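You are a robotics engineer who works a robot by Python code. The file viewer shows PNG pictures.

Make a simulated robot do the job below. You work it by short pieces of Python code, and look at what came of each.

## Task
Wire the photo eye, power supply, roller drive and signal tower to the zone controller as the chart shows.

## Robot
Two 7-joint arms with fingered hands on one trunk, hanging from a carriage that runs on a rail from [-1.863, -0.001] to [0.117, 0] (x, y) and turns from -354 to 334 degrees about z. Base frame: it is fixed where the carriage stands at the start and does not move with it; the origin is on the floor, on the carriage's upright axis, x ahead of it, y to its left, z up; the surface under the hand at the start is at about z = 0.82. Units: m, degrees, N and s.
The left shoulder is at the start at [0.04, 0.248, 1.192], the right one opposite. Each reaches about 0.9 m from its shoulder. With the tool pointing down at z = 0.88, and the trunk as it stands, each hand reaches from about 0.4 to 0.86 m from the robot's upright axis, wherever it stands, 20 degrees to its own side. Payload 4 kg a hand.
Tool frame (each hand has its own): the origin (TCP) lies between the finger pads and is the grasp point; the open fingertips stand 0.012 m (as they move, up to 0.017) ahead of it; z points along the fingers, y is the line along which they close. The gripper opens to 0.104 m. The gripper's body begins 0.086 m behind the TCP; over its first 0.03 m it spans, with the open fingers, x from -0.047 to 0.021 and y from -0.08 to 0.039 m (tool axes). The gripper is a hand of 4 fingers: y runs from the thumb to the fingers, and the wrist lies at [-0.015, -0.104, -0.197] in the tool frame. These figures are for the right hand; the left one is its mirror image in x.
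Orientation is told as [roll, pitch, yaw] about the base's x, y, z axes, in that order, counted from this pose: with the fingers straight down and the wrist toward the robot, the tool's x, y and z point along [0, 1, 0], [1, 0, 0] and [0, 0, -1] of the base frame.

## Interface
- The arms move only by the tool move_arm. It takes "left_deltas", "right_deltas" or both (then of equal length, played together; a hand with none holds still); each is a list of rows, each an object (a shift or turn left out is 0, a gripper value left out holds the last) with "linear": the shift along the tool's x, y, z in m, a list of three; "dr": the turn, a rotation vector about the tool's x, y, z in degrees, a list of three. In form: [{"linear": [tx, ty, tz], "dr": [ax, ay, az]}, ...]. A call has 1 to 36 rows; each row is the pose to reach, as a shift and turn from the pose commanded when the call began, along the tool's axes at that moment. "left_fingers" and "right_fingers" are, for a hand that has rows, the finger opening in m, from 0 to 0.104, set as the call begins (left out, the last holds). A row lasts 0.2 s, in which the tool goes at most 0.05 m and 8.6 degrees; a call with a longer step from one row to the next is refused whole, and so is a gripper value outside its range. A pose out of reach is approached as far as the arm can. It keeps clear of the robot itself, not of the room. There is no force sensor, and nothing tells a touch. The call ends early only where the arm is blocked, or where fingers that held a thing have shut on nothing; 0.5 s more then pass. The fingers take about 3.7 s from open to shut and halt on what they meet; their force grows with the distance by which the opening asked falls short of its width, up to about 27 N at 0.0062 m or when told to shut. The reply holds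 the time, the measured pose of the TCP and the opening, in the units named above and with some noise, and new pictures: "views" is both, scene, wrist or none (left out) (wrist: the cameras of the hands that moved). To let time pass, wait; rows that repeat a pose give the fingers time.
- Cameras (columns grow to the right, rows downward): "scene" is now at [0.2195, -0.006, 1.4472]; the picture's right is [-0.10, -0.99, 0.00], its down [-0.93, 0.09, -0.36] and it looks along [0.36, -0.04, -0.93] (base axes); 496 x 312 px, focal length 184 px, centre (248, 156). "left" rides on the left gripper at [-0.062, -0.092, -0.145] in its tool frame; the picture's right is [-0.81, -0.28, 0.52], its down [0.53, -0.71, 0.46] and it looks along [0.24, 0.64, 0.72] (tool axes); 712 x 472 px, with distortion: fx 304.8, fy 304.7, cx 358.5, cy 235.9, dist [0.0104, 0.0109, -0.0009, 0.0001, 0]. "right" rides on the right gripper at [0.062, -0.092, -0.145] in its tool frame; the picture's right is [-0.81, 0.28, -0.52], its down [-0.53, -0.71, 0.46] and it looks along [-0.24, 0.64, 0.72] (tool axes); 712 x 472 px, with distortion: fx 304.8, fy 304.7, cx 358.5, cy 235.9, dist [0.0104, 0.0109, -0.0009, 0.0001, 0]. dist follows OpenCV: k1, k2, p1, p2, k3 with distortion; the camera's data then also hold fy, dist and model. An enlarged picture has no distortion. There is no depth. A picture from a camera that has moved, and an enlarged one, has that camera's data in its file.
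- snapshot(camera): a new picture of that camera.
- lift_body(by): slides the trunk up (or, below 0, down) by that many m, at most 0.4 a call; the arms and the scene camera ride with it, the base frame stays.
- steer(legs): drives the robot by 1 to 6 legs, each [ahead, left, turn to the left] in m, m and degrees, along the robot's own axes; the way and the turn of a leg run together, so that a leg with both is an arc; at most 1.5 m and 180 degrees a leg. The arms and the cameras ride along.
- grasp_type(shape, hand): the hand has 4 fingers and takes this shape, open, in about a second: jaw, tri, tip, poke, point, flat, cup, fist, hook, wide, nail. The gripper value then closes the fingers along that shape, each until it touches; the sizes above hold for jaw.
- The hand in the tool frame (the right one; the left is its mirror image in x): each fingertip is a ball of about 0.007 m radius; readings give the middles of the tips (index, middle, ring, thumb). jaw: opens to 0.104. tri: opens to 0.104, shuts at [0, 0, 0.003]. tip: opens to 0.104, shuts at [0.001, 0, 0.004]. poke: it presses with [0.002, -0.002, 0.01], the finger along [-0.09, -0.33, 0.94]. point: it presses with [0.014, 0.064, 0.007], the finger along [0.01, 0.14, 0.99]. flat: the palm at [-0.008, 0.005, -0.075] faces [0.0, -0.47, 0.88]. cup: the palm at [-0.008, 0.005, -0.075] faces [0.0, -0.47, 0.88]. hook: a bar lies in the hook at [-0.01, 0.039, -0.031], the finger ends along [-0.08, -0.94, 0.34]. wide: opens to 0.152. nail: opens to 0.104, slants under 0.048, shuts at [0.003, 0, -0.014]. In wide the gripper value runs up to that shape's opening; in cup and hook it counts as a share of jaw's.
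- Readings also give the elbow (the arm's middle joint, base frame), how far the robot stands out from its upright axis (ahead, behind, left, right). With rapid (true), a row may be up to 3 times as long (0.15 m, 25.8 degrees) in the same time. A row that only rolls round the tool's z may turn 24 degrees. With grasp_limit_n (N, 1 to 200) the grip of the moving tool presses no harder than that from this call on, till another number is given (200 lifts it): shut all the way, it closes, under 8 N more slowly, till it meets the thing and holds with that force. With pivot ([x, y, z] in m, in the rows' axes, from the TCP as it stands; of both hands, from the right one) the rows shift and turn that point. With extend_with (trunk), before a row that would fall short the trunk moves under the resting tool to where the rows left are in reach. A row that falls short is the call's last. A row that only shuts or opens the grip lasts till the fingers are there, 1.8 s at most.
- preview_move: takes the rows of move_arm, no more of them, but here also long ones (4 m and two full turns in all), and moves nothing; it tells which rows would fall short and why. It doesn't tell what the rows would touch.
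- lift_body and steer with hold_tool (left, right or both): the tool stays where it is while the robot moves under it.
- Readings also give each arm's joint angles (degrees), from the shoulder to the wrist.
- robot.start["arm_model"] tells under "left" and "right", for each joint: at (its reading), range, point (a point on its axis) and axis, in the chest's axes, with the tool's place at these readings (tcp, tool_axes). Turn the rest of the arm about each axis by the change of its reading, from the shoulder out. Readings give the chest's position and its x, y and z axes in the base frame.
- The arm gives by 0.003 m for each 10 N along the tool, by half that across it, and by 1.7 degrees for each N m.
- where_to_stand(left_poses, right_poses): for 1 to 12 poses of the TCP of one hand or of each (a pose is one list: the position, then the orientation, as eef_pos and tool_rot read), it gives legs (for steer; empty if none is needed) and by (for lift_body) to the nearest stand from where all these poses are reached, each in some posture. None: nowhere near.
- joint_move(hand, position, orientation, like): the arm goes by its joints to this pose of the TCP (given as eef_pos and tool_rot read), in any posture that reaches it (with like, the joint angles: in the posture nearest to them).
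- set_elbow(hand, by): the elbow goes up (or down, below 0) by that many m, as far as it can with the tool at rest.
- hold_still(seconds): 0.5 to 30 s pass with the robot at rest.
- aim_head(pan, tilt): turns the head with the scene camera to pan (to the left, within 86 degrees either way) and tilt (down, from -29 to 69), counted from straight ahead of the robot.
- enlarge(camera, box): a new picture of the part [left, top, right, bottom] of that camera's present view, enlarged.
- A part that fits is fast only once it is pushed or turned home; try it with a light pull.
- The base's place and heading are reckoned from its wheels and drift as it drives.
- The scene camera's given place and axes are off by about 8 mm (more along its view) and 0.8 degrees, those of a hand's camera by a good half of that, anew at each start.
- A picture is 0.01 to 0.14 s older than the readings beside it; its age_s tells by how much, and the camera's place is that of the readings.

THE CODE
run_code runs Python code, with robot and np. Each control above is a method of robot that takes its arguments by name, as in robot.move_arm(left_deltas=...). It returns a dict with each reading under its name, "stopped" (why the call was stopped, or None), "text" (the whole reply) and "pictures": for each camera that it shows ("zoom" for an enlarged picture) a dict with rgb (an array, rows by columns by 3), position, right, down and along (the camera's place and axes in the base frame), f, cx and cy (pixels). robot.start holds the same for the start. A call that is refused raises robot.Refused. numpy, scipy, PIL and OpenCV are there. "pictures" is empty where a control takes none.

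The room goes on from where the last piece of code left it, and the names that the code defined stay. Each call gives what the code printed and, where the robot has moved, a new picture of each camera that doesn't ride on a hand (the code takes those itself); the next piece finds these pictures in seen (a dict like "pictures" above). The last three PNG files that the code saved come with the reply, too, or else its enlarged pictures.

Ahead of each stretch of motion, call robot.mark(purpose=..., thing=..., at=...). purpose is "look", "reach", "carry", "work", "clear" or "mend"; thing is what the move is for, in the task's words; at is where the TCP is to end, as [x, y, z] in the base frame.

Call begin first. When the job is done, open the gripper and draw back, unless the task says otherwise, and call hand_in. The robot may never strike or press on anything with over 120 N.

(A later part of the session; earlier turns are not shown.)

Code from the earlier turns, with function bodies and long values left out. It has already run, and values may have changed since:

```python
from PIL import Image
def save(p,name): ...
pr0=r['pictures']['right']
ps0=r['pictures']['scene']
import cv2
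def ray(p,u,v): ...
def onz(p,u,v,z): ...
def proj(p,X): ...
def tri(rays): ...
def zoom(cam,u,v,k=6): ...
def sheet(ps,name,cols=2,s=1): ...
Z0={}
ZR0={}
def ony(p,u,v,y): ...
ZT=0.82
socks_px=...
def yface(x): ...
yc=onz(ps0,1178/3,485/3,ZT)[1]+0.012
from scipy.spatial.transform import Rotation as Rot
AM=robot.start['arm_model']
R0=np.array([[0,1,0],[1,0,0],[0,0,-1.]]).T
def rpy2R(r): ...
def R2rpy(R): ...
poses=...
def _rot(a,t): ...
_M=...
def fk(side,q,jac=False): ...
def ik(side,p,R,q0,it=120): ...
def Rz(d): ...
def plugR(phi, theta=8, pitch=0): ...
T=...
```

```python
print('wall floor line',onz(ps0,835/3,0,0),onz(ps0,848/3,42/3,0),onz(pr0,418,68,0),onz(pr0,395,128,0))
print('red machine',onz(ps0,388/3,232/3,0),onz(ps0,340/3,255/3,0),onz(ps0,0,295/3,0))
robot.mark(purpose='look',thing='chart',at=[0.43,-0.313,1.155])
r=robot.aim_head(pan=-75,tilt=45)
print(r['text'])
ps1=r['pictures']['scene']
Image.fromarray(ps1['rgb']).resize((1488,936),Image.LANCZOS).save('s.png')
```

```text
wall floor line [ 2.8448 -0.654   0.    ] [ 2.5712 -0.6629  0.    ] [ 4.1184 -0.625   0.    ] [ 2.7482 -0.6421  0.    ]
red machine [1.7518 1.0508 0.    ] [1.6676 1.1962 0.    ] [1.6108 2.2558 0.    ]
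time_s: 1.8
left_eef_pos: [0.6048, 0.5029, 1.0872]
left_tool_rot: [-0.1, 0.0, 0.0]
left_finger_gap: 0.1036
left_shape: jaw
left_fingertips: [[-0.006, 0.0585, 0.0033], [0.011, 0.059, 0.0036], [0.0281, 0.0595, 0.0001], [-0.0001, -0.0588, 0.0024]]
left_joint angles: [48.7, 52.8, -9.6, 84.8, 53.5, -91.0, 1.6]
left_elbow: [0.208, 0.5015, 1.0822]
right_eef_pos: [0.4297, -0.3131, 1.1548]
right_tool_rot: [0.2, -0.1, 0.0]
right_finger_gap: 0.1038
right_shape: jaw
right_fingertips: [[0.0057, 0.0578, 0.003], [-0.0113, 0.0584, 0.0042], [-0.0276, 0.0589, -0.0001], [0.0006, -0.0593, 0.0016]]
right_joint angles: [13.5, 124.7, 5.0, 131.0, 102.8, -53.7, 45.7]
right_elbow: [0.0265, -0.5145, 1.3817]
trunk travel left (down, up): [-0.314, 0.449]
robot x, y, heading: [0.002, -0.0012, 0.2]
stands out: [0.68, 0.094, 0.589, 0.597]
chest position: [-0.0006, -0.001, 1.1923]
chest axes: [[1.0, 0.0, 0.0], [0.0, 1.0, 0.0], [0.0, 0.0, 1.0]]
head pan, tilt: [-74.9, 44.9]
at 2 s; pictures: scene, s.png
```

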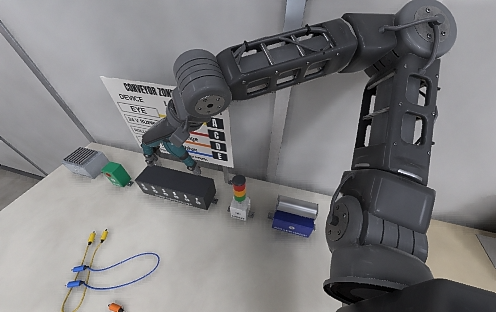

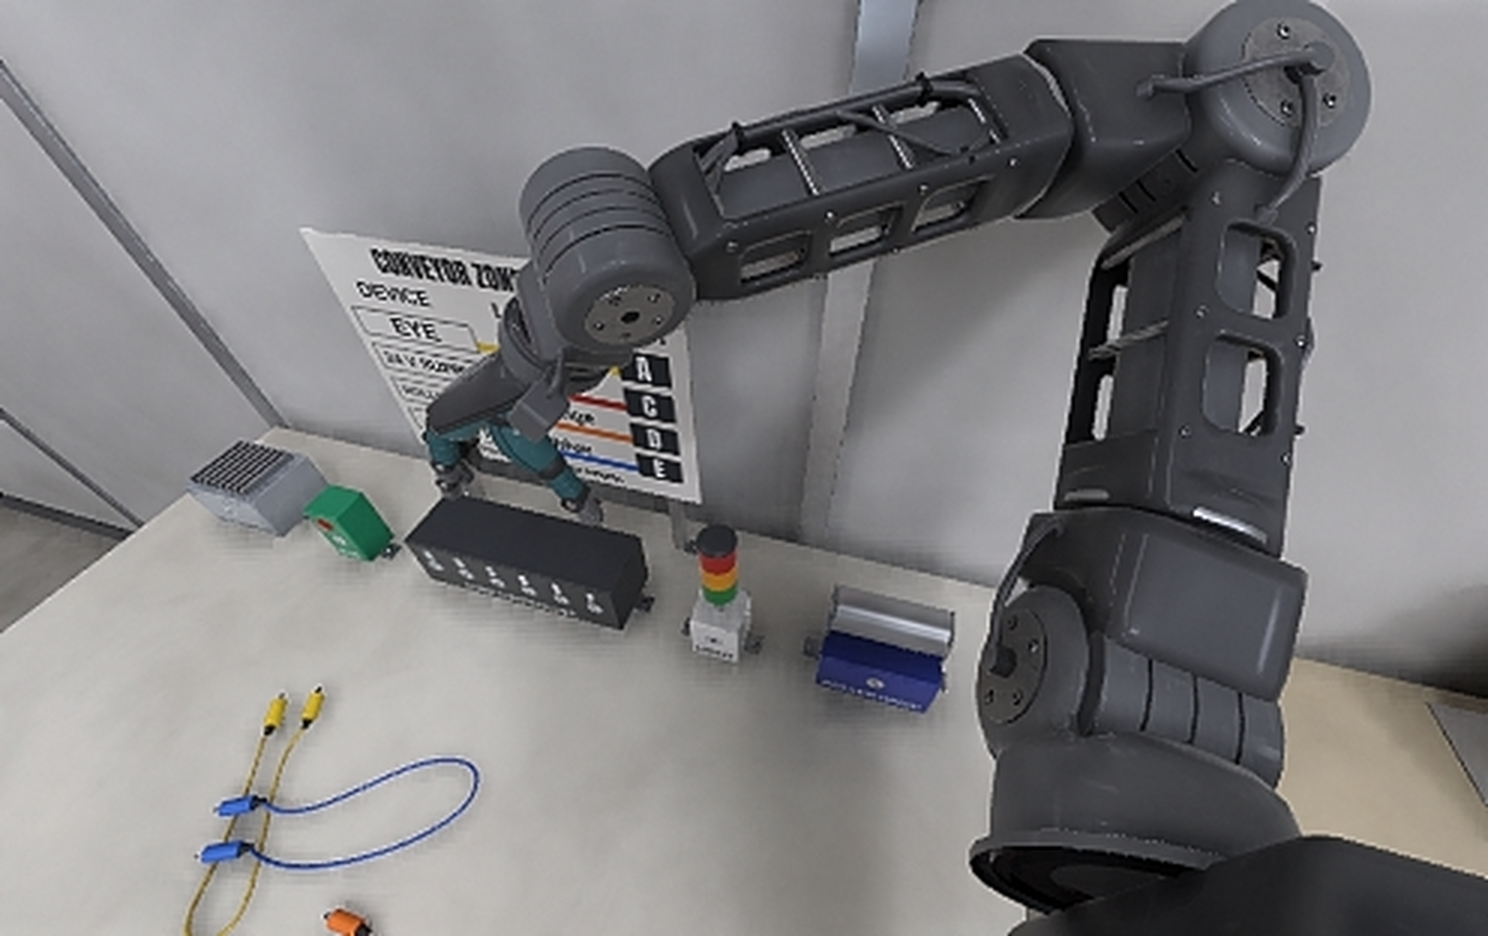

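```python
print({k:v for k,v in ps1.items() if k!='rgb'})
print('desk thing',onz(ps1,1428/3,703/3,0.75),onz(ps1,1295/3,660/3,0.75))
S0={}
for k,(n,u,v) in socks_px.items():
    X=ony(Z0[n],u,v,-0.4); S0[k]=ony(Z0[n],u,v,yface(X[0]))
def zoomat(cam,X,p=None,k=6):
    if p is None: p=robot.snapshot(camera=cam)['pictures'][cam]
    u,v=proj(p,X)[0]; return zoom(cam,u,v,k)
Z1={}
for n,X in dict(sup=S0['sup'],AF=(S0['C']+S0['D'])/2,LR=(S0['light']+S0['roller'])/2,blue=[0.73,-0.085,0.83],yellow=[0.77,-0.2,0.83],hand=[0.40,-0.29,1.23]).items():
    Z1[n]=zoomat('scene',np.array(X),ps1)
sheet(list(Z1.values()),'a.png',3,1)
```

```text
{'position': array([ 0.1831, -0.0858,  1.4786]), 'right': array([-0.9657, -0.2597,  0.    ]), 'down': array([-0.1834,  0.6819, -0.7081]), 'along': array([ 0.1839, -0.6838, -0.7062]), 'f': 183.6, 'cx': 248.0, 'cy': 156.0, 'age_s': 0.02}
desk thing [-0.6071 -0.6027  0.75  ] [-0.4637 -0.6255  0.75  ]
at 2 s; pictures: a.png
```

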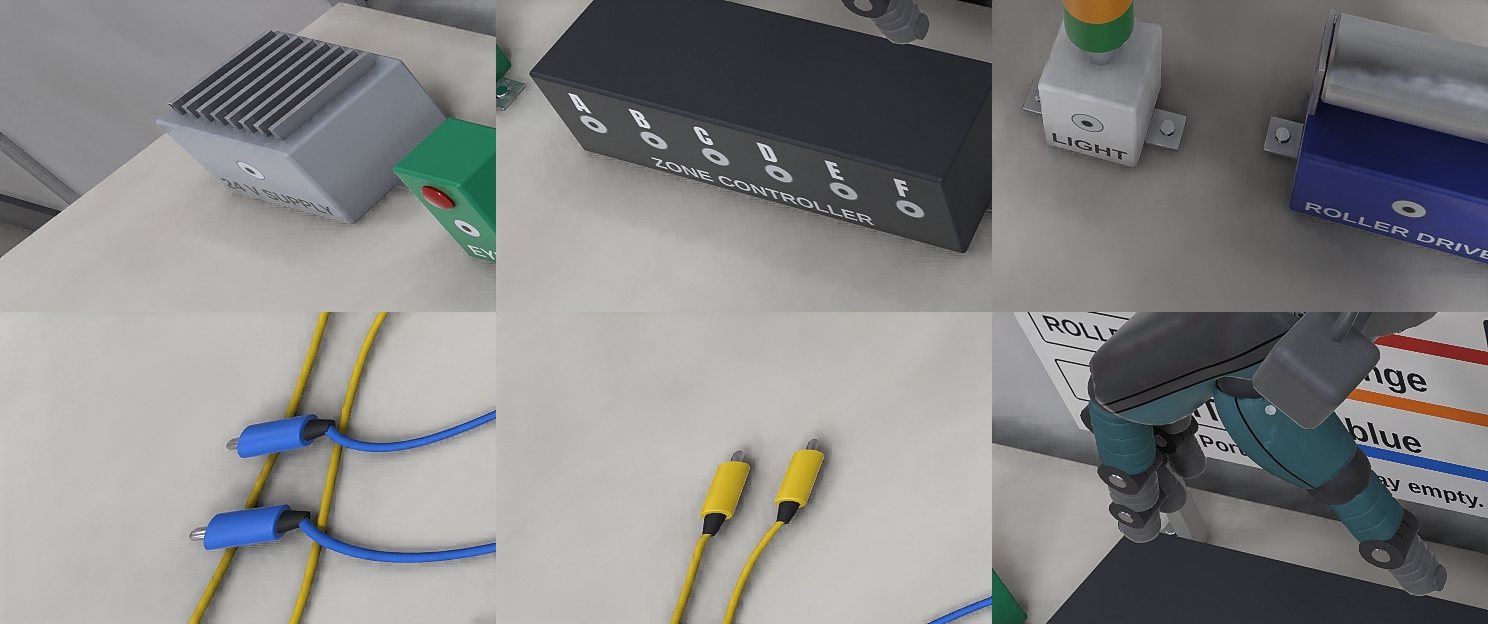

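```python
from scipy.spatial.transform import Slerp
ST=dict(robot.start)
def upd(r):
    for k,v in r.items():
        if k!='pictures': ST[k]=v
    if r.get('stopped'): print('STOPPED:',r['stopped'])
    return r
def pose(side): return np.array(ST[side+'_eef_pos'],float),rpy2R(ST[side+'_tool_rot'])
def show(side='left'):
    print('t',ST['time_s'],side,ST[side+'_eef_pos'],ST[side+'_tool_rot'],'gap',ST[side+'_finger_gap'],'q',ST[side+'_joint angles'],'elbow',ST[side+'_elbow'],'chest',ST['chest position'])
def dense(wps,smooth=0.12,vl=0.04,va=7.0):
    # polyline through the poses with rounded corners, param by 'row cost'
    P=np.array([w[0] for w in wps],float);Rs=Rot.from_matrix(np.array([w[1] for w in wps]))
    c=[max(np.linalg.norm(P[i+1]-P[i])/vl,np.degrees((Rs[i+1]*Rs[i].inv()).magnitude())/va,1e-3) for i in range(len(P)-1)]
    s=np.r_[0,np.cumsum(c)];N=400;t=np.linspace(0,s[-1],N)
    PP=np.stack([np.interp(t,s,P[:,k]) for k in range(3)],1);Q=Slerp(s,Rs)(np.clip(t,0,s[-1])).as_quat()
    for i in range(1,N):
        if Q[i]@Q[i-1]<0:Q[i]*=-1
    D=np.c_[PP,Q];w=int(N*smooth)
    if w>0 and len(wps)>2:
        D=np.array([D[i-min(w,i,N-1-i):i+min(w,i,N-1-i)+1].mean(0) for i in range(N)])
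    PP=D[:,:3];RR=Rot.from_quat(D[:,3:])
    c=np.maximum(np.linalg.norm(np.diff(PP,axis=0),axis=1)/vl,np.degrees((RR[1:]*RR[:-1].inv()).magnitude())/va)+1e-9
    return np.r_[0,np.cumsum(c)],PP,RR
def profile(n):
    v=np.minimum(1,np.minimum((np.arange(n)+0.8)/2.5,(n-np.arange(n)-0.3)/3));return np.cumsum(v)/v.sum(),v.sum()/v.max()
def plan(side,wps,n=None,**kw):
    p0,Rr=pose(side);s,PP,RR=dense([(p0,Rr)]+list(wps),**kw)
    if n is None:
        n=1
        while profile(n)[1]<s[-1]: n+=1
    t=np.clip(profile(n)[0]*s[-1],0,s[-1])
    P=np.stack([np.interp(t,s,PP[:,k]) for k in range(3)],1);Rm=Slerp(s,RR)(t).as_matrix()
    return [dict(linear=(Rr.T@(p-p0)).round(5).tolist(),dr=np.degrees(Rot.from_matrix(Rr.T@R).as_rotvec()).round(3).tolist()) for p,R in zip(P,Rm)]
robot.mark(purpose='reach',thing='blue lead',at=[0.72,-0.07,0.9])
r=upd(robot.lift_body(by=0.25,hold_tool='both'));show('left');show('right')
RRv=rpy2R([0,-35,68]); wr=np.array([0.22,-0.43,1.115]); pRv=wr-RRv@np.array([-0.015,-0.104,-0.197])
print('right tcp',pRv,'cam',pRv+RRv@np.array([0.062,-0.092,-0.145]))
# predicted view after the turn
Rw=Rz(-90)@RRv;pw=Rz(-90)@pRv+[0.115,0,0]
fake=dict(pr0);fake.update(position=pw+Rw@[0.062,-0.092,-0.145],right=Rw@[-0.81,0.28,-0.52],down=Rw@[-0.53,-0.71,0.46],along=Rw@[-0.24,0.64,0.72])
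print(pw,fake['position'],proj(fake,np.array(list(S0.values())+[[0.72,-0.07,0.83],[0.56,-0.02,0.83],[0.67,0.06,0.83]])))
wl=[(np.array([0.18,0.60,1.05]),rpy2R([0,0,115]))];wrr=[(pRv,RRv)]
n=max(len(plan('left',wl)),len(plan('right',wrr)));print(n)
L=plan('left',wl,n);Rr_=plan('right',wrr,n)
print(robot.preview_move(left_deltas=L,right_deltas=Rr_)['text'])
```

```text
STOPPED: the arm was blocked; the commanded pose is now the measured one
t 6.0 left [0.6039, 0.5071, 1.0878] [0.2, -0.1, -0.1] gap 0.1036 q [25.0, 50.1, -6.4, 84.6, 50.4, -69.6, 0.0] elbow [0.1586, 0.4961, 1.204] chest [-0.0005, 0.0038, 1.3808]
t 6.0 right [0.4297, -0.3115, 1.1537] [0.3, 0.0, 0.0] gap 0.1038 q [-9.9, 117.3, -3.6, 138.4, 56.9, -41.9, 74.8] elbow [0.0982, -0.5385, 1.5198] chest [-0.0005, 0.0038, 1.3808]
right tcp [ 0.2803 -0.2406  1.0133] cam [ 0.1635 -0.3644  1.0793]
[-0.1256 -0.2803  1.0133] [-0.2494 -0.1635  1.0793] [[249.603  139.2663]
 [253.8278 152.883 ]
 [258.2089 167.3916]
 [259.8646 172.4101]
 [261.5071 177.9144]
 [263.3114 183.9026]
 [265.2925 190.4214]
 [267.5389 197.5858]
 [276.7222 228.3141]
 [295.0332 287.4908]
 [125.7395 106.1272]
 [ 76.0396 103.016 ]
 [ 42.7531  68.8259]]
19
every row is in reach
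left fingertips at the last pose, as now bent (base frame): [[0.161, 0.651, 1.047], [0.145, 0.645, 1.046], [0.129, 0.638, 1.05], [0.205, 0.542, 1.048]]
right fingertips at the last pose, as now bent (base frame): [[0.293, -0.196, 1.045], [0.309, -0.201, 1.045], [0.324, -0.21, 1.048], [0.262, -0.288, 0.979]]
at 6 s; pictures: scene
```

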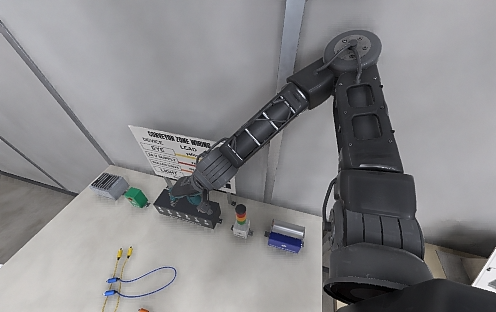

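```python
print(ST['text'])
ps2=seen['scene']
Z2={}
for n,X in dict(elbow=[0.098,-0.56,1.52],chart=[0.58,-0.537,1.1]).items():
    Z2[n]=zoomat('scene',np.array(X),ps2,3.5)
sheet(list(Z2.values()),'a.png',2,1.5)
def elbow_circle(side,p,R,C,hd=0):
    sg=1 if side=='left' else -1
    S=np.array(C)+Rz(hd)@[0.04,sg*0.2483,0];W=p+R@np.array([sg*0.015,-0.104,-0.197])
    a,b=0.326,0.353;d=np.linalg.norm(W-S);u=(W-S)/d;x=(a*a-b*b+d*d)/(2*d);rr=np.sqrt(max(a*a-x*x,0));c=S+u*x
    ext=rr*np.sqrt(1-u*u);return c-ext,c+ext,d
C=ST['chest position']
for p in ([0.43,-0.3115,1.154],[0.44,-0.26,1.15],[0.44,-0.2,1.13],[0.42,-0.14,1.08],[0.40,-0.10,1.05]):
    print(p,elbow_circle('right',np.array(p),R0,C))
```

```text
time_s: 6.0
left_eef_pos: [0.6039, 0.5071, 1.0878]
left_tool_rot: [0.2, -0.1, -0.1]
left_finger_gap: 0.1036
left_shape: jaw
left_fingertips: [[-0.006, 0.0585, 0.0033], [0.011, 0.059, 0.0036], [0.0281, 0.0595, 0.0001], [-0.0001, -0.0588, 0.0024]]
left_joint angles: [25.0, 50.1, -6.4, 84.6, 50.4, -69.6, 0.0]
left_elbow: [0.1586, 0.4961, 1.204]
right_eef_pos: [0.4297, -0.3115, 1.1537]
right_tool_rot: [0.3, 0.0, 0.0]
right_finger_gap: 0.1038
right_shape: jaw
right_fingertips: [[0.0057, 0.0578, 0.003], [-0.0113, 0.0584, 0.0042], [-0.0276, 0.0589, -0.0001], [0.0006, -0.0593, 0.0016]]
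right_joint angles: [-9.9, 117.3, -3.6, 138.4, 56.9, -41.9, 74.8]
right_elbow: [0.0982, -0.5385, 1.5198]
trunk travel left (down, up): [-0.503, 0.26]
robot x, y, heading: [0.0016, -0.0011, 0.1]
stands out: [0.679, 0.094, 0.587, 0.618]
chest position: [-0.0005, 0.0038, 1.3808]
chest axes: [[1.0, -0.001, -0.0002], [0.001, 1.0, 0.0033], [0.0002, -0.0033, 1.0]]
head pan, tilt: [-75.0, 44.9]
stopped: the arm was blocked; the commanded pose is now the measured one
[0.43, -0.3115, 1.154] (array([ 0.0651, -0.569 ,  1.067 ]), array([0.2419, 0.0147, 1.6709]), np.float64(0.29949004991819017))
[0.44, -0.26, 1.15] (array([ 0.1115, -0.5584,  1.0659]), array([0.2036, 0.0451, 1.6687]), np.float64(0.29997489894989554))
[0.44, -0.2, 1.13] (array([ 0.0968, -0.5339,  1.0614]), array([0.2194, 0.0685, 1.6571]), np.float64(0.30278200078604417))
[0.42, -0.14, 1.08] (array([ 0.0173, -0.4967,  1.0552]), array([0.2849, 0.0799, 1.6226]), np.float64(0.3086048282188728))
[0.4, -0.1, 1.05] (array([-0.0314, -0.4646,  1.0549]), array([0.3201, 0.0815, 1.5973]), np.float64(0.31696204820135804))
at 6 s; pictures: a.png
```

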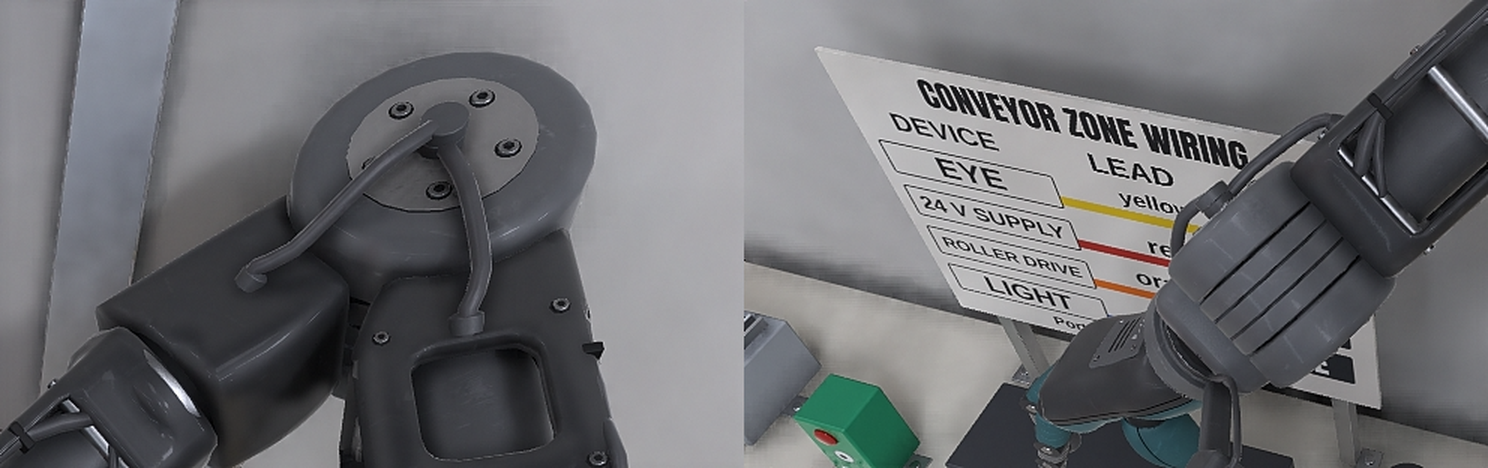

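```python
robot.mark(purpose='mend',thing='right elbow at the wall',at=ST['right_eef_pos'])
r=upd(robot.set_elbow(hand='right',by=0.06));show('right');print(ST['stands out'],ST['chest axes'])
```

```text
t 6.8 right [0.4297, -0.3115, 1.1537] [0.3, 0.0, 0.0] gap 0.1038 q [-9.9, 117.3, -3.6, 138.4, 56.9, -41.9, 74.8] elbow [0.0953, -0.5368, 1.5235] chest [-0.0004, 0.0039, 1.3809]
[0.68, 0.094, 0.587, 0.618] [[1.0, -0.0012, 0.0], [0.0012, 1.0, 0.0033], [0.0, -0.0033, 1.0]]
at 7 s; pictures: scene
```

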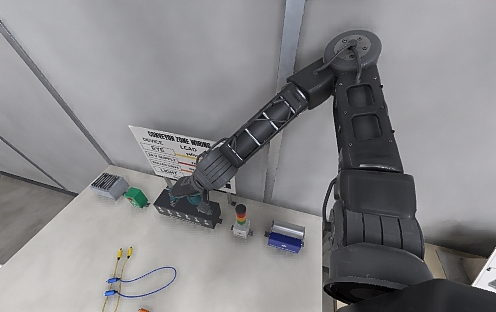

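```python
print(ST['text'][-400:])
q=np.array(ST['right_joint angles']);C=np.array(ST['chest position'])
p,R,P,J=fk('right',q,True);print(p+C,P[3]+C)
def track(side,q,wps,C,hd=0,steps=40):
    q=np.array(q,float);out=[];Rc=Rz(hd)
    p,R,_=fk(side,q);s,PP,RR=dense([(Rc@p+C,Rc@R)]+wps)
    for i in np.linspace(0,399,steps).astype(int):
        for k in range(4):
            pp,R_,P,J=fk(side,q,True)
            e=np.r_[Rc.T@(PP[i]-C)-pp,Rot.from_matrix(Rc.T@RR[int(i)].as_matrix()@R_.T).as_rotvec()]
            q+=np.degrees(J.T@np.linalg.solve(J@J.T+1e-5*np.eye(6),e))
        out.append(np.r_[q,Rc@P[3]+C])
    return np.array(out)
for tgt,rp in [([0.43,-0.14,1.15],[0,0,0]),([0.42,-0.12,1.08],[0,0,0]),([0.40,-0.05,1.1],[0,-15,35]),([0.50,-0.14,1.15],[0,0,0])]:
    o=track('right',q,[(np.array(tgt),rpy2R(rp))],C);print(tgt,rp);print(np.round(o[::8],3))
```

```text
0.0593, 0.0016]]
right_joint angles: [-9.9, 117.3, -3.6, 138.4, 56.9, -41.9, 74.8]
right_elbow: [0.0953, -0.5368, 1.5235]
trunk travel left (down, up): [-0.503, 0.26]
robot x, y, heading: [0.0015, -0.0011, 0.1]
stands out: [0.68, 0.094, 0.587, 0.618]
chest position: [-0.0004, 0.0039, 1.3809]
chest axes: [[1.0, -0.0012, 0.0], [0.0012, 1.0, 0.0033], [0.0, -0.0033, 1.0]]
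head pan, tilt: [-75.0, 44.9]
[ 0.43   -0.3102  1.1557] [ 0.0951 -0.5336  1.5205]
[0.43, -0.14, 1.15] [0, 0, 0]
[[ -9.9   117.3    -3.6   138.4    56.9   -41.9    74.8     0.095  -0.534
    1.521]
 [-20.373 119.185   8.255 139.792  54.722 -45.897  82.088   0.125  -0.526
    1.522]
 [-29.049 124.471  18.02  140.43   53.553 -48.291  90.34    0.158  -0.507
    1.534]
 [-35.467 130.754  25.838 140.272  53.591 -50.462  97.772   0.191  -0.481
    1.546]
 [-40.328 137.264  32.392 139.323  54.683 -52.599 103.953   0.221  -0.452
    1.554]]
[0.42, -0.12, 1.08] [0, 0, 0]
[[ -9.9   117.3    -3.6   138.4    56.9   -41.9    74.8     0.095  -0.534
    1.521]
 [-24.665 118.606  10.082 139.95   50.737 -46.735  84.878   0.134  -0.527
    1.514]
 [-37.184 124.826  20.912 140.395  46.085 -50.019  96.098   0.18   -0.504
    1.518]
 [-46.684 132.357  29.069 139.689  43.459 -53.605 105.686   0.225  -0.474
    1.519]
 [-54.128 140.192  35.466 137.865  42.607 -57.304 113.173   0.266  -0.438
    1.513]]
[0.4, -0.05, 1.1] [0, -15, 35]
[[ -9.9   117.3    -3.6   138.4    56.9   -41.9    74.8     0.095  -0.534
    1.521]
 [-22.269 115.612   7.629 141.869  46.498 -43.135  80.655   0.122  -0.535
    1.503]
 [-36.74  118.99   19.657 143.837  35.269 -43.579  89.021   0.162  -0.523
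    1.497]
 [-49.263 125.136  29.584 144.175  24.719 -45.097  96.912   0.208  -0.501
    1.491]
 [-59.285 132.57   37.19  142.893  16.123 -47.362 102.304   0.253  -0.471
    1.479]]
[0.5, -0.14, 1.15] [0, 0, 0]
[[ -9.9   117.3    -3.6   138.4    56.9   -41.9    74.8     0.095  -0.534
    1.521]
 [-23.504 120.841  11.04  137.157  55.795 -44.631  81.931   0.136  -0.52
    1.526]
 [-32.708 127.676  20.897 135.05   55.831 -45.537  89.184   0.176  -0.495
    1.54 ]
 [-38.963 134.625  27.968 132.149  57.002 -46.375  94.635   0.211  -0.465
    1.549]
 [-43.589 141.27   33.427 128.523  58.993 -47.179  98.355   0.24   -0.434
    1.554]]
at 7 s; pictures: none, as the robot has not moved
```

```python
o=track('right',robot.start['right_joint angles'],[(np.array([0.4297,-0.3131,1.1548-0.188]),R0)],np.array([0,0,1.1923]));print('model of the lift',np.round(o[-1],3))
tgt=np.array([0.50,-0.13,1.15]);print(elbow_circle('right',tgt,R0,C))
rows=plan('right',[(tgt,R0)])
robot.mark(purpose='mend',thing='right elbow at the wall',at=tgt.tolist())
r=upd(robot.move_arm(right_deltas=rows));show('right');print(ST['stands out'],ST['chest axes'])
```

```text
model of the lift [-10.006 116.504  -3.233 138.591  56.762 -42.773  74.536   0.095  -0.539
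   1.328]
(array([ 0.114 , -0.4744,  1.084 ]), array([0.2742, 0.0718, 1.6484]), np.float64(0.37155151728932556))
STOPPED: stopped in row 2 (right hand): the arm was blocked; the commanded pose is now the measured one
t 8.4 right [0.4308, -0.3116, 1.1557] [0.0, 0.0, -0.1] gap 0.1038 q [-11.3, 117.9, -2.2, 138.3, 56.7, -41.9, 75.7] elbow [0.0996, -0.5391, 1.5254] chest [-0.0005, 0.0017, 1.3817]
[0.68, 0.094, 0.585, 0.618] [[1.0, -0.0013, 0.0001], [0.0013, 1.0, 0.0009], [-0.0001, -0.0009, 1.0]]
at 8 s; pictures: scene
```

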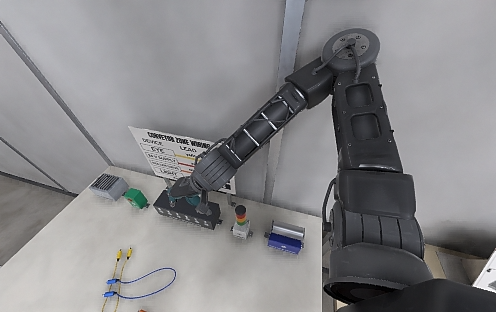

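```python
q=np.array(ST['right_joint angles']);C=np.array(ST['chest position'])
p,R,P,J=fk('right',q,True)
A=J[3:].T;Je=np.zeros((3,7))
for i in range(3): Je[:,i]=np.cross(A[i],P[3]-P[i])
G=Je@np.linalg.pinv(J);print(G)
print('per row max',G[1,:3]*0.05,G[1,3:]*np.radians(8.6))
print(ST['text'][-300:])
```

```text
[[ 0.8482  0.7477 -0.4456 -0.1661  0.1559 -0.0561]
 [ 0.1928  0.1072  0.2712 -0.0815  0.1444  0.0121]
 [ 0.034  -0.0972  0.7367 -0.0952  0.2269  0.048 ]]
per row max [0.0096 0.0054 0.0136] [-0.0122  0.0217  0.0018]
11, 0.1]
stands out: [0.68, 0.094, 0.585, 0.618]
chest position: [-0.0005, 0.0017, 1.3817]
chest axes: [[1.0, -0.0013, 0.0001], [0.0013, 1.0, 0.0009], [-0.0001, -0.0009, 1.0]]
head pan, tilt: [-75.0, 44.9]
stopped in row 2 (right hand): the arm was blocked; the commanded pose is now the measured one
at 8 s; pictures: none, as the robot has not moved
```

```python
p0,Rr=pose('right')
w1=(p0+[0.035,0.02,0.04],rpy2R([-5,11,0]))
print(np.round(track('right',q,[w1],C,steps=5),3))
rv=np.degrees(Rot.from_matrix(Rr.T@w1[1]).as_rotvec());dl=Rr.T@(w1[0]-p0)
rows=[dict(linear=(dl*f).tolist(),dr=(rv*f).tolist()) for f in (0.45,0.85,1.0)]
robot.mark(purpose='mend',thing='right elbow at the wall',at=w1[0].tolist())
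r=upd(robot.move_arm(right_deltas=rows));show('right');print(ST['stands out'],ST['chest axes'])
```

```text
[[-11.3   117.9    -2.2   138.3    56.7   -41.9    75.7     0.099  -0.534
    1.524]
 [-15.341 122.169   3.954 135.557  65.015 -42.103  72.324   0.115  -0.52
    1.542]
 [-18.25  126.552   8.55  132.47   73.43  -42.326  68.316   0.13   -0.505
    1.559]
 [-20.641 130.301  12.383 129.097  81.568 -43.306  63.646   0.143  -0.49
    1.572]
 [-22.924 133.343  15.919 125.467  88.984 -45.236  58.794   0.156  -0.477
    1.581]]
t 9.5 right [0.4646, -0.2915, 1.1957] [-4.9, 11.1, 0.0] gap 0.1038 q [-23.4, 133.1, 16.7, 125.3, 89.1, -45.8, 58.6] elbow [0.1576, -0.4796, 1.5807] chest [-0.0014, 0.0005, 1.3808]
[0.68, 0.094, 0.584, 0.562] [[1.0, -0.0013, -0.0001], [0.0013, 1.0, 0.0], [0.0001, 0.0, 1.0]]
at 10 s; pictures: scene
```

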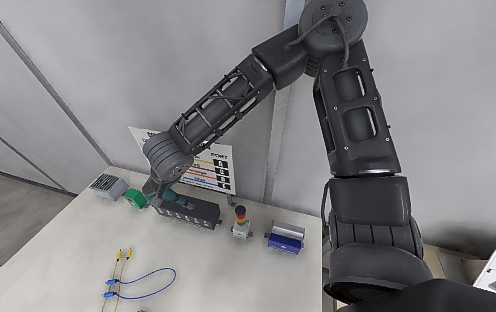

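```python
q=np.array(ST['right_joint angles']);C=np.array(ST['chest position'])
for tgt,rp in [([0.40,-0.2,1.2],[-10,20,10]),([0.38,-0.22,1.18],[-10,25,20]),([0.40,-0.18,1.2],[-5,15,30]),([0.36,-0.25,1.18],[-10,25,0]),([0.40,-0.16,1.22],[-5,11,20])]:
    o=track('right',q,[(np.array(tgt),rpy2R(rp))],C);pp,RR,P=fk('right',o[-1,:7])
    print(tgt,rp,np.round(o[-1],2),'elbow radius',np.hypot(*o[-1,7:9]).round(3),'min y',o[:,8].min().round(3),'wrist r',np.hypot(*P[5,:2]).round(3),'finger r',np.hypot(*(pp+RR@[-0.03,0.07,0])[:2]).round(3))
qt=o[-1,:7]
# viewing pose after the turn, in the robot's frame
RRv=rpy2R([0,-35,70]); wr=np.array([0.26,-0.49,1.115]); pRv=wr-RRv@np.array([-0.015,-0.104,-0.197])
qv,e,mg,P=ik('right',pRv-[0,0,1.44],RRv,[0,40,0,100,0,0,0]);print(qv,e,mg,P[3])
for f in np.linspace(0,1,6):
    pp,RR,P=fk('right',qt+(qv-qt)*f);print(pp+[0,0,1.44],P[3],P[5])
ql=np.array(ST['left_joint angles'])
for tgt,yaw in [([0.18,0.60,1.05],115),([0.22,0.58,1.0],100),([0.15,0.62,1.0],150)]:
    o=track('left',ql,[(np.array(tgt),rpy2R([0,0,yaw]))],C);print('left',np.round(o[-1],2))
    C2=np.array([0.115,0,1.44])
    o2=track('left',o[-1,:7],[(np.array([0.72,-0.07,0.92]),plugR(20,8,0)),(np.array([0.72,-0.07,0.835]),plugR(20,8,0))],C2,-90);print('  blue',np.round(o2[-1],2))
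    o3=track('left',o2[-1,:7],[(np.array([0.72,-0.07,0.9]),plugR(20,8,0)),(np.array([0.513,-0.37,0.865]),plugR(-90,8,0))],C2,-90);print('  E',np.round(o3[-1],2))
```

```text
[0.4, -0.2, 1.2] [-10, 20, 10] [-27.38 144.48  30.13 131.27 100.01 -51.2   57.63   0.19  -0.42   1.61] elbow radius 0.464 min y -0.479 wrist r 0.412 finger r 0.521
[0.38, -0.22, 1.18] [-10, 25, 20] [-28.42 140.83  27.36 132.89 100.29 -50.78  44.5    0.19  -0.44   1.6 ] elbow radius 0.48 min y -0.479 wrist r 0.418 finger r 0.506
[0.4, -0.18, 1.2] [-5, 15, 30] [-27.56 137.84  30.25 133.83  97.11 -42.7   41.35   0.18  -0.45   1.59] elbow radius 0.488 min y -0.479 wrist r 0.411 finger r 0.506
[0.36, -0.25, 1.18] [-10, 25, 0] [-22.72 138.31  20.87 136.01  99.7  -54.56  61.11   0.16  -0.46   1.6 ] elbow radius 0.483 min y -0.479 wrist r 0.419 finger r 0.511
[0.4, -0.16, 1.22] [-5, 11, 20] [-24.42 141.76  32.51 135.87  93.76 -43.59  59.14   0.17  -0.44   1.61] elbow radius 0.468 min y -0.479 wrist r 0.385 finger r 0.504
[-66.     110.7678   1.0137 105.286   38.5478  53.4658  10.462 ] 0.04712313633919861 0.0 [ 0.1578 -0.5516  0.0188]
[ 0.4014 -0.1605  1.2792] [ 0.1732 -0.4362  0.2307] [ 0.3398 -0.1805  0.0533]
[ 0.4563 -0.1571  1.2447] [ 0.1936 -0.4658  0.188 ] [ 0.3832 -0.2335  0.0019]
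[ 0.4873 -0.1778  1.1997] [ 0.2023 -0.4925  0.1423] [ 0.405  -0.2948 -0.0684]
[ 0.4827 -0.2143  1.1441] [ 0.1988 -0.516   0.0969] [ 0.3977 -0.3608 -0.15  ]
[ 0.4356 -0.2569  1.0855] [ 0.1836 -0.5357  0.0548] [ 0.3573 -0.4273 -0.2327]
[ 0.3459 -0.2986  1.0379] [ 0.1581 -0.5515  0.0189] [ 0.2841 -0.4904 -0.305 ]
left [ -33.94   23.1    45.95  132.08    2.49 -114.76   83.45   -0.11    0.4
    1.13]
  blue [  -9.14    6.43   56.17   79.14  -16.82 -104.92  143.78    0.42   -0.01
    1.12]
  E [-15.97  12.31  -2.56 100.47 -26.83 -81.56 102.44   0.43   0.02   1.13]
left [ -36.04   22.9    36.82  129.54    0.83 -101.45   80.46   -0.11    0.39
    1.13]
  blue [  -8.77    6.18   56.64   79.14  -17.47 -104.8   143.36    0.42   -0.01
    1.12]
  E [-16.    11.65  -2.05 100.47 -27.3  -81.28 101.88   0.43   0.02   1.13]
left [ -24.35   21.3    45.11  117.     -4.16 -125.38  105.06   -0.06    0.39
    1.1 ]
  blue [ -10.51    7.37   54.46   79.14  -14.45 -105.33  145.31    0.43    0.
    1.12]
  E [-15.82  14.68  -4.4  100.47 -25.1  -82.52 104.44   0.44   0.02   1.13]
at 10 s; pictures: none, as the robot has not moved
```

```python
robot.mark(purpose='reach',thing='blue lead',at=[0.735,-0.2,1.06])
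r=upd(robot.grasp_type(shape='tri',hand='left'));print(ST['left_fingertips'])
wl=[(np.array([0.2,0.62,1.0]),rpy2R([0,0,100]))];wrr=[(np.array([0.40,-0.16,1.22]),rpy2R([-5,11,20]))]
n=max(len(plan('left',wl)),len(plan('right',wrr)))
r=upd(robot.move_arm(left_deltas=plan('left',wl,n),right_deltas=plan('right',wrr,n),left_fingers=0.028));show('left');show('right');print(ST['stands out'],ST['left_fingertips'])
if not r['stopped'] and np.hypot(*ST['right_elbow'][:2])<0.495:
    r=upd(robot.lift_body(by=0.06))
    r=upd(robot.steer(legs=[[0,0,-90],[0,0.112,0]]));print(r['text'])
r=robot.snapshot(camera='left'); pl1=r['pictures']['left'];save(pl1,'l.png')
```

```text
[[-0.0084, 0.0577, 0.0035], [0.0092, 0.0592, 0.0041], [0.0246, -0.0082, -0.0508], [-0.0001, -0.0588, 0.0024]]
t 14.2 left [0.2008, 0.6207, 1.0024] [-0.1, 0.2, 100.2] gap 0.0294 q [-36.6, 21.4, 44.0, 125.9, 3.6, -96.7, 74.5] elbow [-0.1176, 0.3856, 1.1314] chest [-0.0013, 0.0006, 1.3813]
t 14.2 right [0.3993, -0.16, 1.2198] [-5.2, 10.9, 19.9] gap 0.1038 q [-31.1, 135.3, 39.5, 136.0, 89.2, -51.4, 60.0] elbow [0.1863, -0.4624, 1.5773] chest [-0.0013, 0.0006, 1.3813]
[0.484, 0.194, 0.679, 0.542] [[-0.0082, 0.0213, 0.0037], [0.0084, 0.0215, 0.004], [0.025, -0.0067, -0.0541], [0.0003, -0.0224, 0.0028]]
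at 14 s; pictures: scene, l.png
```

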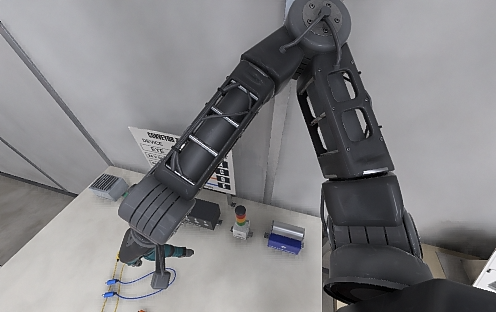

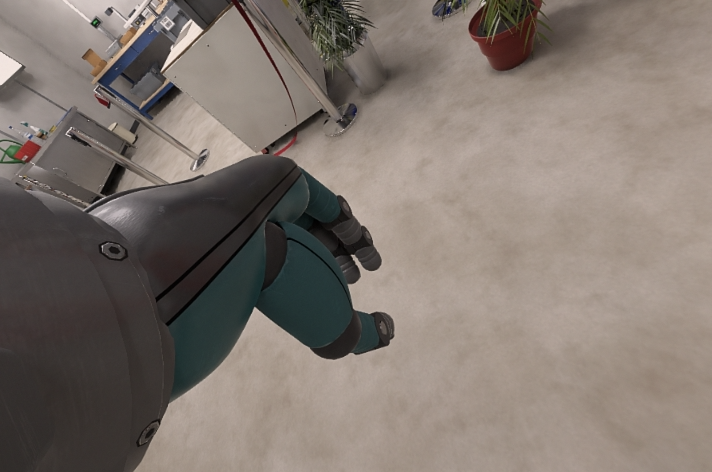

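```python
r=upd(robot.lift_body(by=0.06))
if not r['stopped']:
    r=upd(robot.steer(legs=[[0,0,-90],[0,0.112,0]]));print(r['text'])
r=robot.snapshot(camera='left'); pl1=r['pictures']['left'];save(pl1,'l.png')
r=robot.snapshot(camera='right'); pr1=r['pictures']['right'];save(pr1,'r.png')
```

```text
time_s: 20.9
left_eef_pos: [0.7331, -0.1926, 1.0613]
left_tool_rot: [0.0, 0.3, 10.8]
left_finger_gap: 0.0294
left_shape: tri
left_fingertips: [[-0.0082, 0.0213, 0.0037], [0.0084, 0.0215, 0.004], [0.025, -0.0067, -0.0541], [0.0003, -0.0224, 0.0028]]
left_joint angles: [-36.9, 21.6, 43.9, 125.9, 3.8, -96.8, 74.8]
left_elbow: [0.4967, 0.1235, 1.1925]
right_eef_pos: [-0.045, -0.4038, 1.2799]
right_tool_rot: [-5.3, 10.9, -69.3]
right_finger_gap: 0.1038
right_shape: jaw
right_fingertips: [[0.0057, 0.0578, 0.003], [-0.0113, 0.0584, 0.0042], [-0.0276, 0.0589, -0.0001], [0.0006, -0.0593, 0.0016]]
right_joint angles: [-31.1, 135.2, 39.6, 135.9, 89.2, -51.4, 59.9]
right_elbow: [-0.3489, -0.1922, 1.6384]
trunk travel left (down, up): [-0.563, 0.2]
robot x, y, heading: [0.1105, -0.0, -89.3]
stands out: [0.485, 0.195, 0.679, 0.543]
chest position: [0.1103, -0.0001, 1.4411]
chest axes: [[0.0112, -0.9999, 0.0], [0.9999, 0.0112, -0.0002], [0.0002, 0.0, 1.0]]
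head pan, tilt: [-75.0, 44.9]
at 21 s; pictures: scene, l.png, r.png
```

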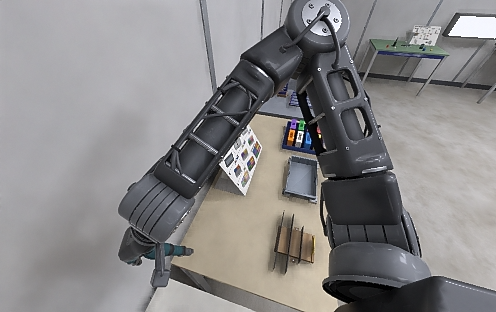

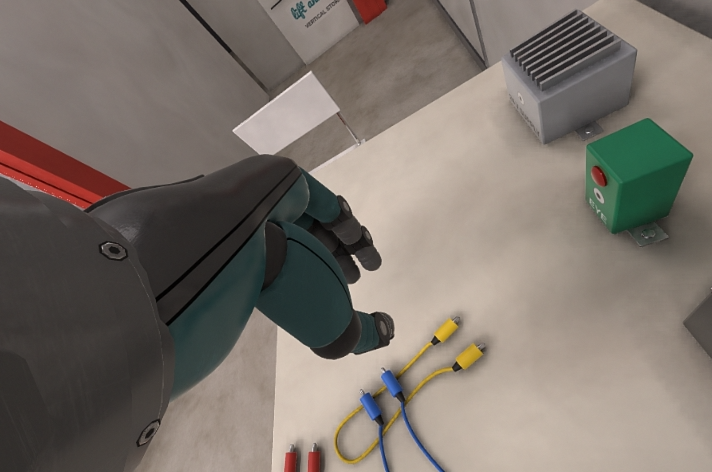

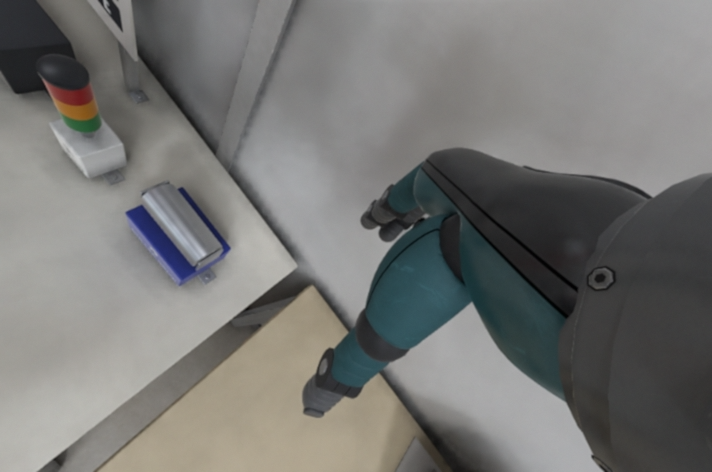

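```python
robot.mark(purpose='look',thing='zone controller',at=ST['left_eef_pos'])
r=upd(robot.aim_head(pan=55,tilt=60));ps3=r['pictures']['scene']
Image.fromarray(ps3['rgb']).resize((1488,936),Image.LANCZOS).save('s.png')
C=np.array(ST['chest position']);HD=ST['robot x, y, heading'][2];Rc=Rz(HD)
RRv=rpy2R([0,-35,-20]); wr=np.array([-0.385,-0.27,1.115]); pRv=wr-RRv@np.array([-0.015,-0.104,-0.197])
print(pRv,pRv+RRv@[0.062,-0.092,-0.145])
rng=np.random.default_rng(0);sol=[]
for i in range(14):
    q0=np.r_[rng.uniform(-30,40),rng.uniform(20,70),rng.uniform(-40,40),100,rng.uniform(-150,150),rng.uniform(-90,90),rng.uniform(-150,150)]
    qv,e,mg,P=ik('right',Rc.T@(pRv-C),Rc.T@RRv,q0)
    if e<1e-3: print(np.round(qv),round(mg),Rc@P[3]+C);sol.append(qv)
qt=np.array(ST['right_joint angles'])
print(np.round(track('right',qt,[(pRv,RRv)],C,HD)[::6],2))
```

```text
[-0.1936 -0.3237  1.0133] [-0.3214 -0.2112  1.0793]
[-36.  47.  11. 103. -54.  63.  77.] 30 [-0.3806  0.0566  1.2489]
[-32.  35.  17. 103. 114. -73. -96.] 34 [-0.3339  0.0671  1.206 ]
[-34.  41.  14. 103. -60.  68.  81.] 32 [-0.3588  0.0636  1.2275]
[-39.  59.   5. 103. -40.  55.  69.] 27 [-0.417   0.0333  1.2929]
[-32.  35.  18. 103. 113. -74. -96.] 34 [-0.3301  0.0674  1.2029]
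[ 18.  86. -73. 103.   6.  47.  35.] 41 [-0.4587 -0.0708  1.3971]
[-32.  35.  18. 103. 114. -73. -96.] 34 [-0.3314  0.0673  1.204 ]
[-32.  35.  18. 103. 114. -73. -96.] 34 [-0.3319  0.0673  1.2044]
[ 19.  86. -74. 103.   7.  47.  35.] 41 [-0.4587 -0.0712  1.3973]
[-36.  49.  10. 103. -52.  62.  76.] 30 [-0.3861  0.0542  1.2548]
[-35.  45.  12. 103. -56.  65.  79.] 31 [-0.373   0.0595  1.2412]
[-36.  47.  11. 103. -54.  63.  78.] 30 [-0.3797  0.057   1.248 ]
[[-31.1  135.2   39.6  135.9   89.2  -51.4   59.9   -0.35  -0.19   1.64]
 [-31.1  122.24  29.3  142.79  71.58 -43.8   56.88  -0.4   -0.17   1.59]
 [-27.58 104.59  13.95 145.26  59.1  -37.61  42.7   -0.45  -0.11   1.51]
 [ -3.56 103.49 -24.35 142.52  53.43 -17.24  30.34  -0.46  -0.08   1.5 ]
 [-10.62 106.94 -31.64 135.23  47.63   5.78  23.86  -0.45  -0.09   1.51]
 [-24.95 104.71 -27.72 124.51  35.86  24.32  24.29  -0.45  -0.1    1.49]
 [-43.57  92.43 -10.76 110.93  11.96  38.57  34.77  -0.46  -0.07   1.43]]
at 23 s; pictures: scene, s.png
```

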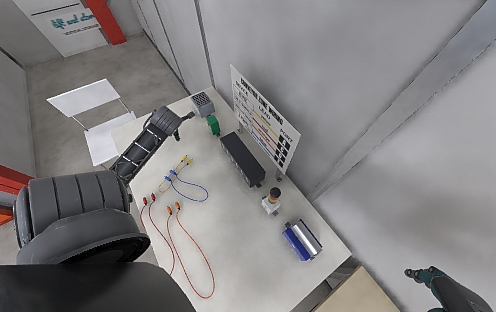

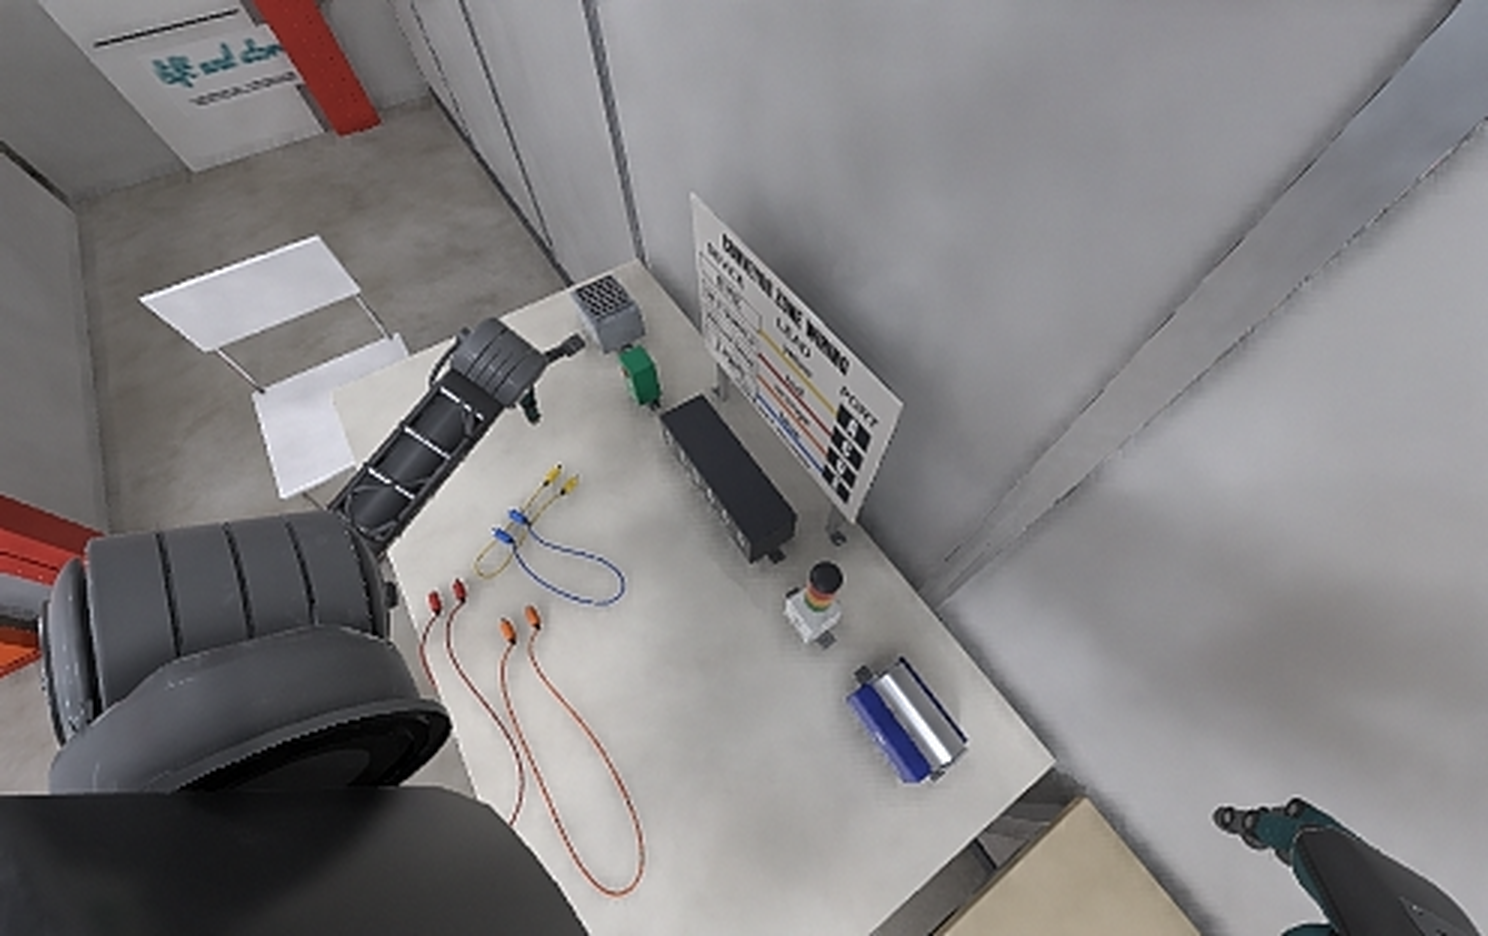

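```python
zc=zoomat('scene',np.array([0.56,-0.537,1.1]),ps3,2.6)
quad=proj(zc,np.array([[0.84,-0.537,1.28],[0.33,-0.537,1.28],[0.33,-0.537,0.9],[0.84,-0.537,0.9]])).astype(np.float32)
Hm=cv2.getPerspectiveTransform(quad,np.float32([[0,0],[800,0],[800,600],[0,600]]))
Image.fromarray(cv2.warpPerspective(zc['rgb'],Hm,(800,600),flags=cv2.INTER_CUBIC)).save('a.png')
LM=dict(red1=[0.671,0.0675,0.828],red2=[0.667,0.0287,0.828],orange1=[0.558,-0.012,0.828],orange2=[0.558,-0.054,0.828],blue1=[0.716,-0.067,0.831],blue2=[0.738,-0.104,0.831],yellow1=[0.782,-0.195,0.828],yellow2=[0.746,-0.212,0.828])
LM={k:np.array(v) for k,v in LM.items()};LM.update({k:v.copy() for k,v in S0.items()})
mid=lambda c:(LM[c+'1']+LM[c+'2'])/2
Z3={c:zoomat('scene',mid(c),ps3) for c in('red','orange','blue','yellow')}
for n in('eye','C','light','roller'): Z3[n]=zoomat('scene',LM[n],ps3)
ZL1={c:zoomat('left',mid(c),pl1) for c in('blue','yellow')}
for n in('eye','sup'): ZL1[n]=zoomat('left',LM[n],pl1)
sheet(list(Z3.values()),'b.png',3,1);sheet(list(ZL1.values()),'c.png',2,1)
```

```text
at 23 s; pictures: a.png, b.png, c.png
```

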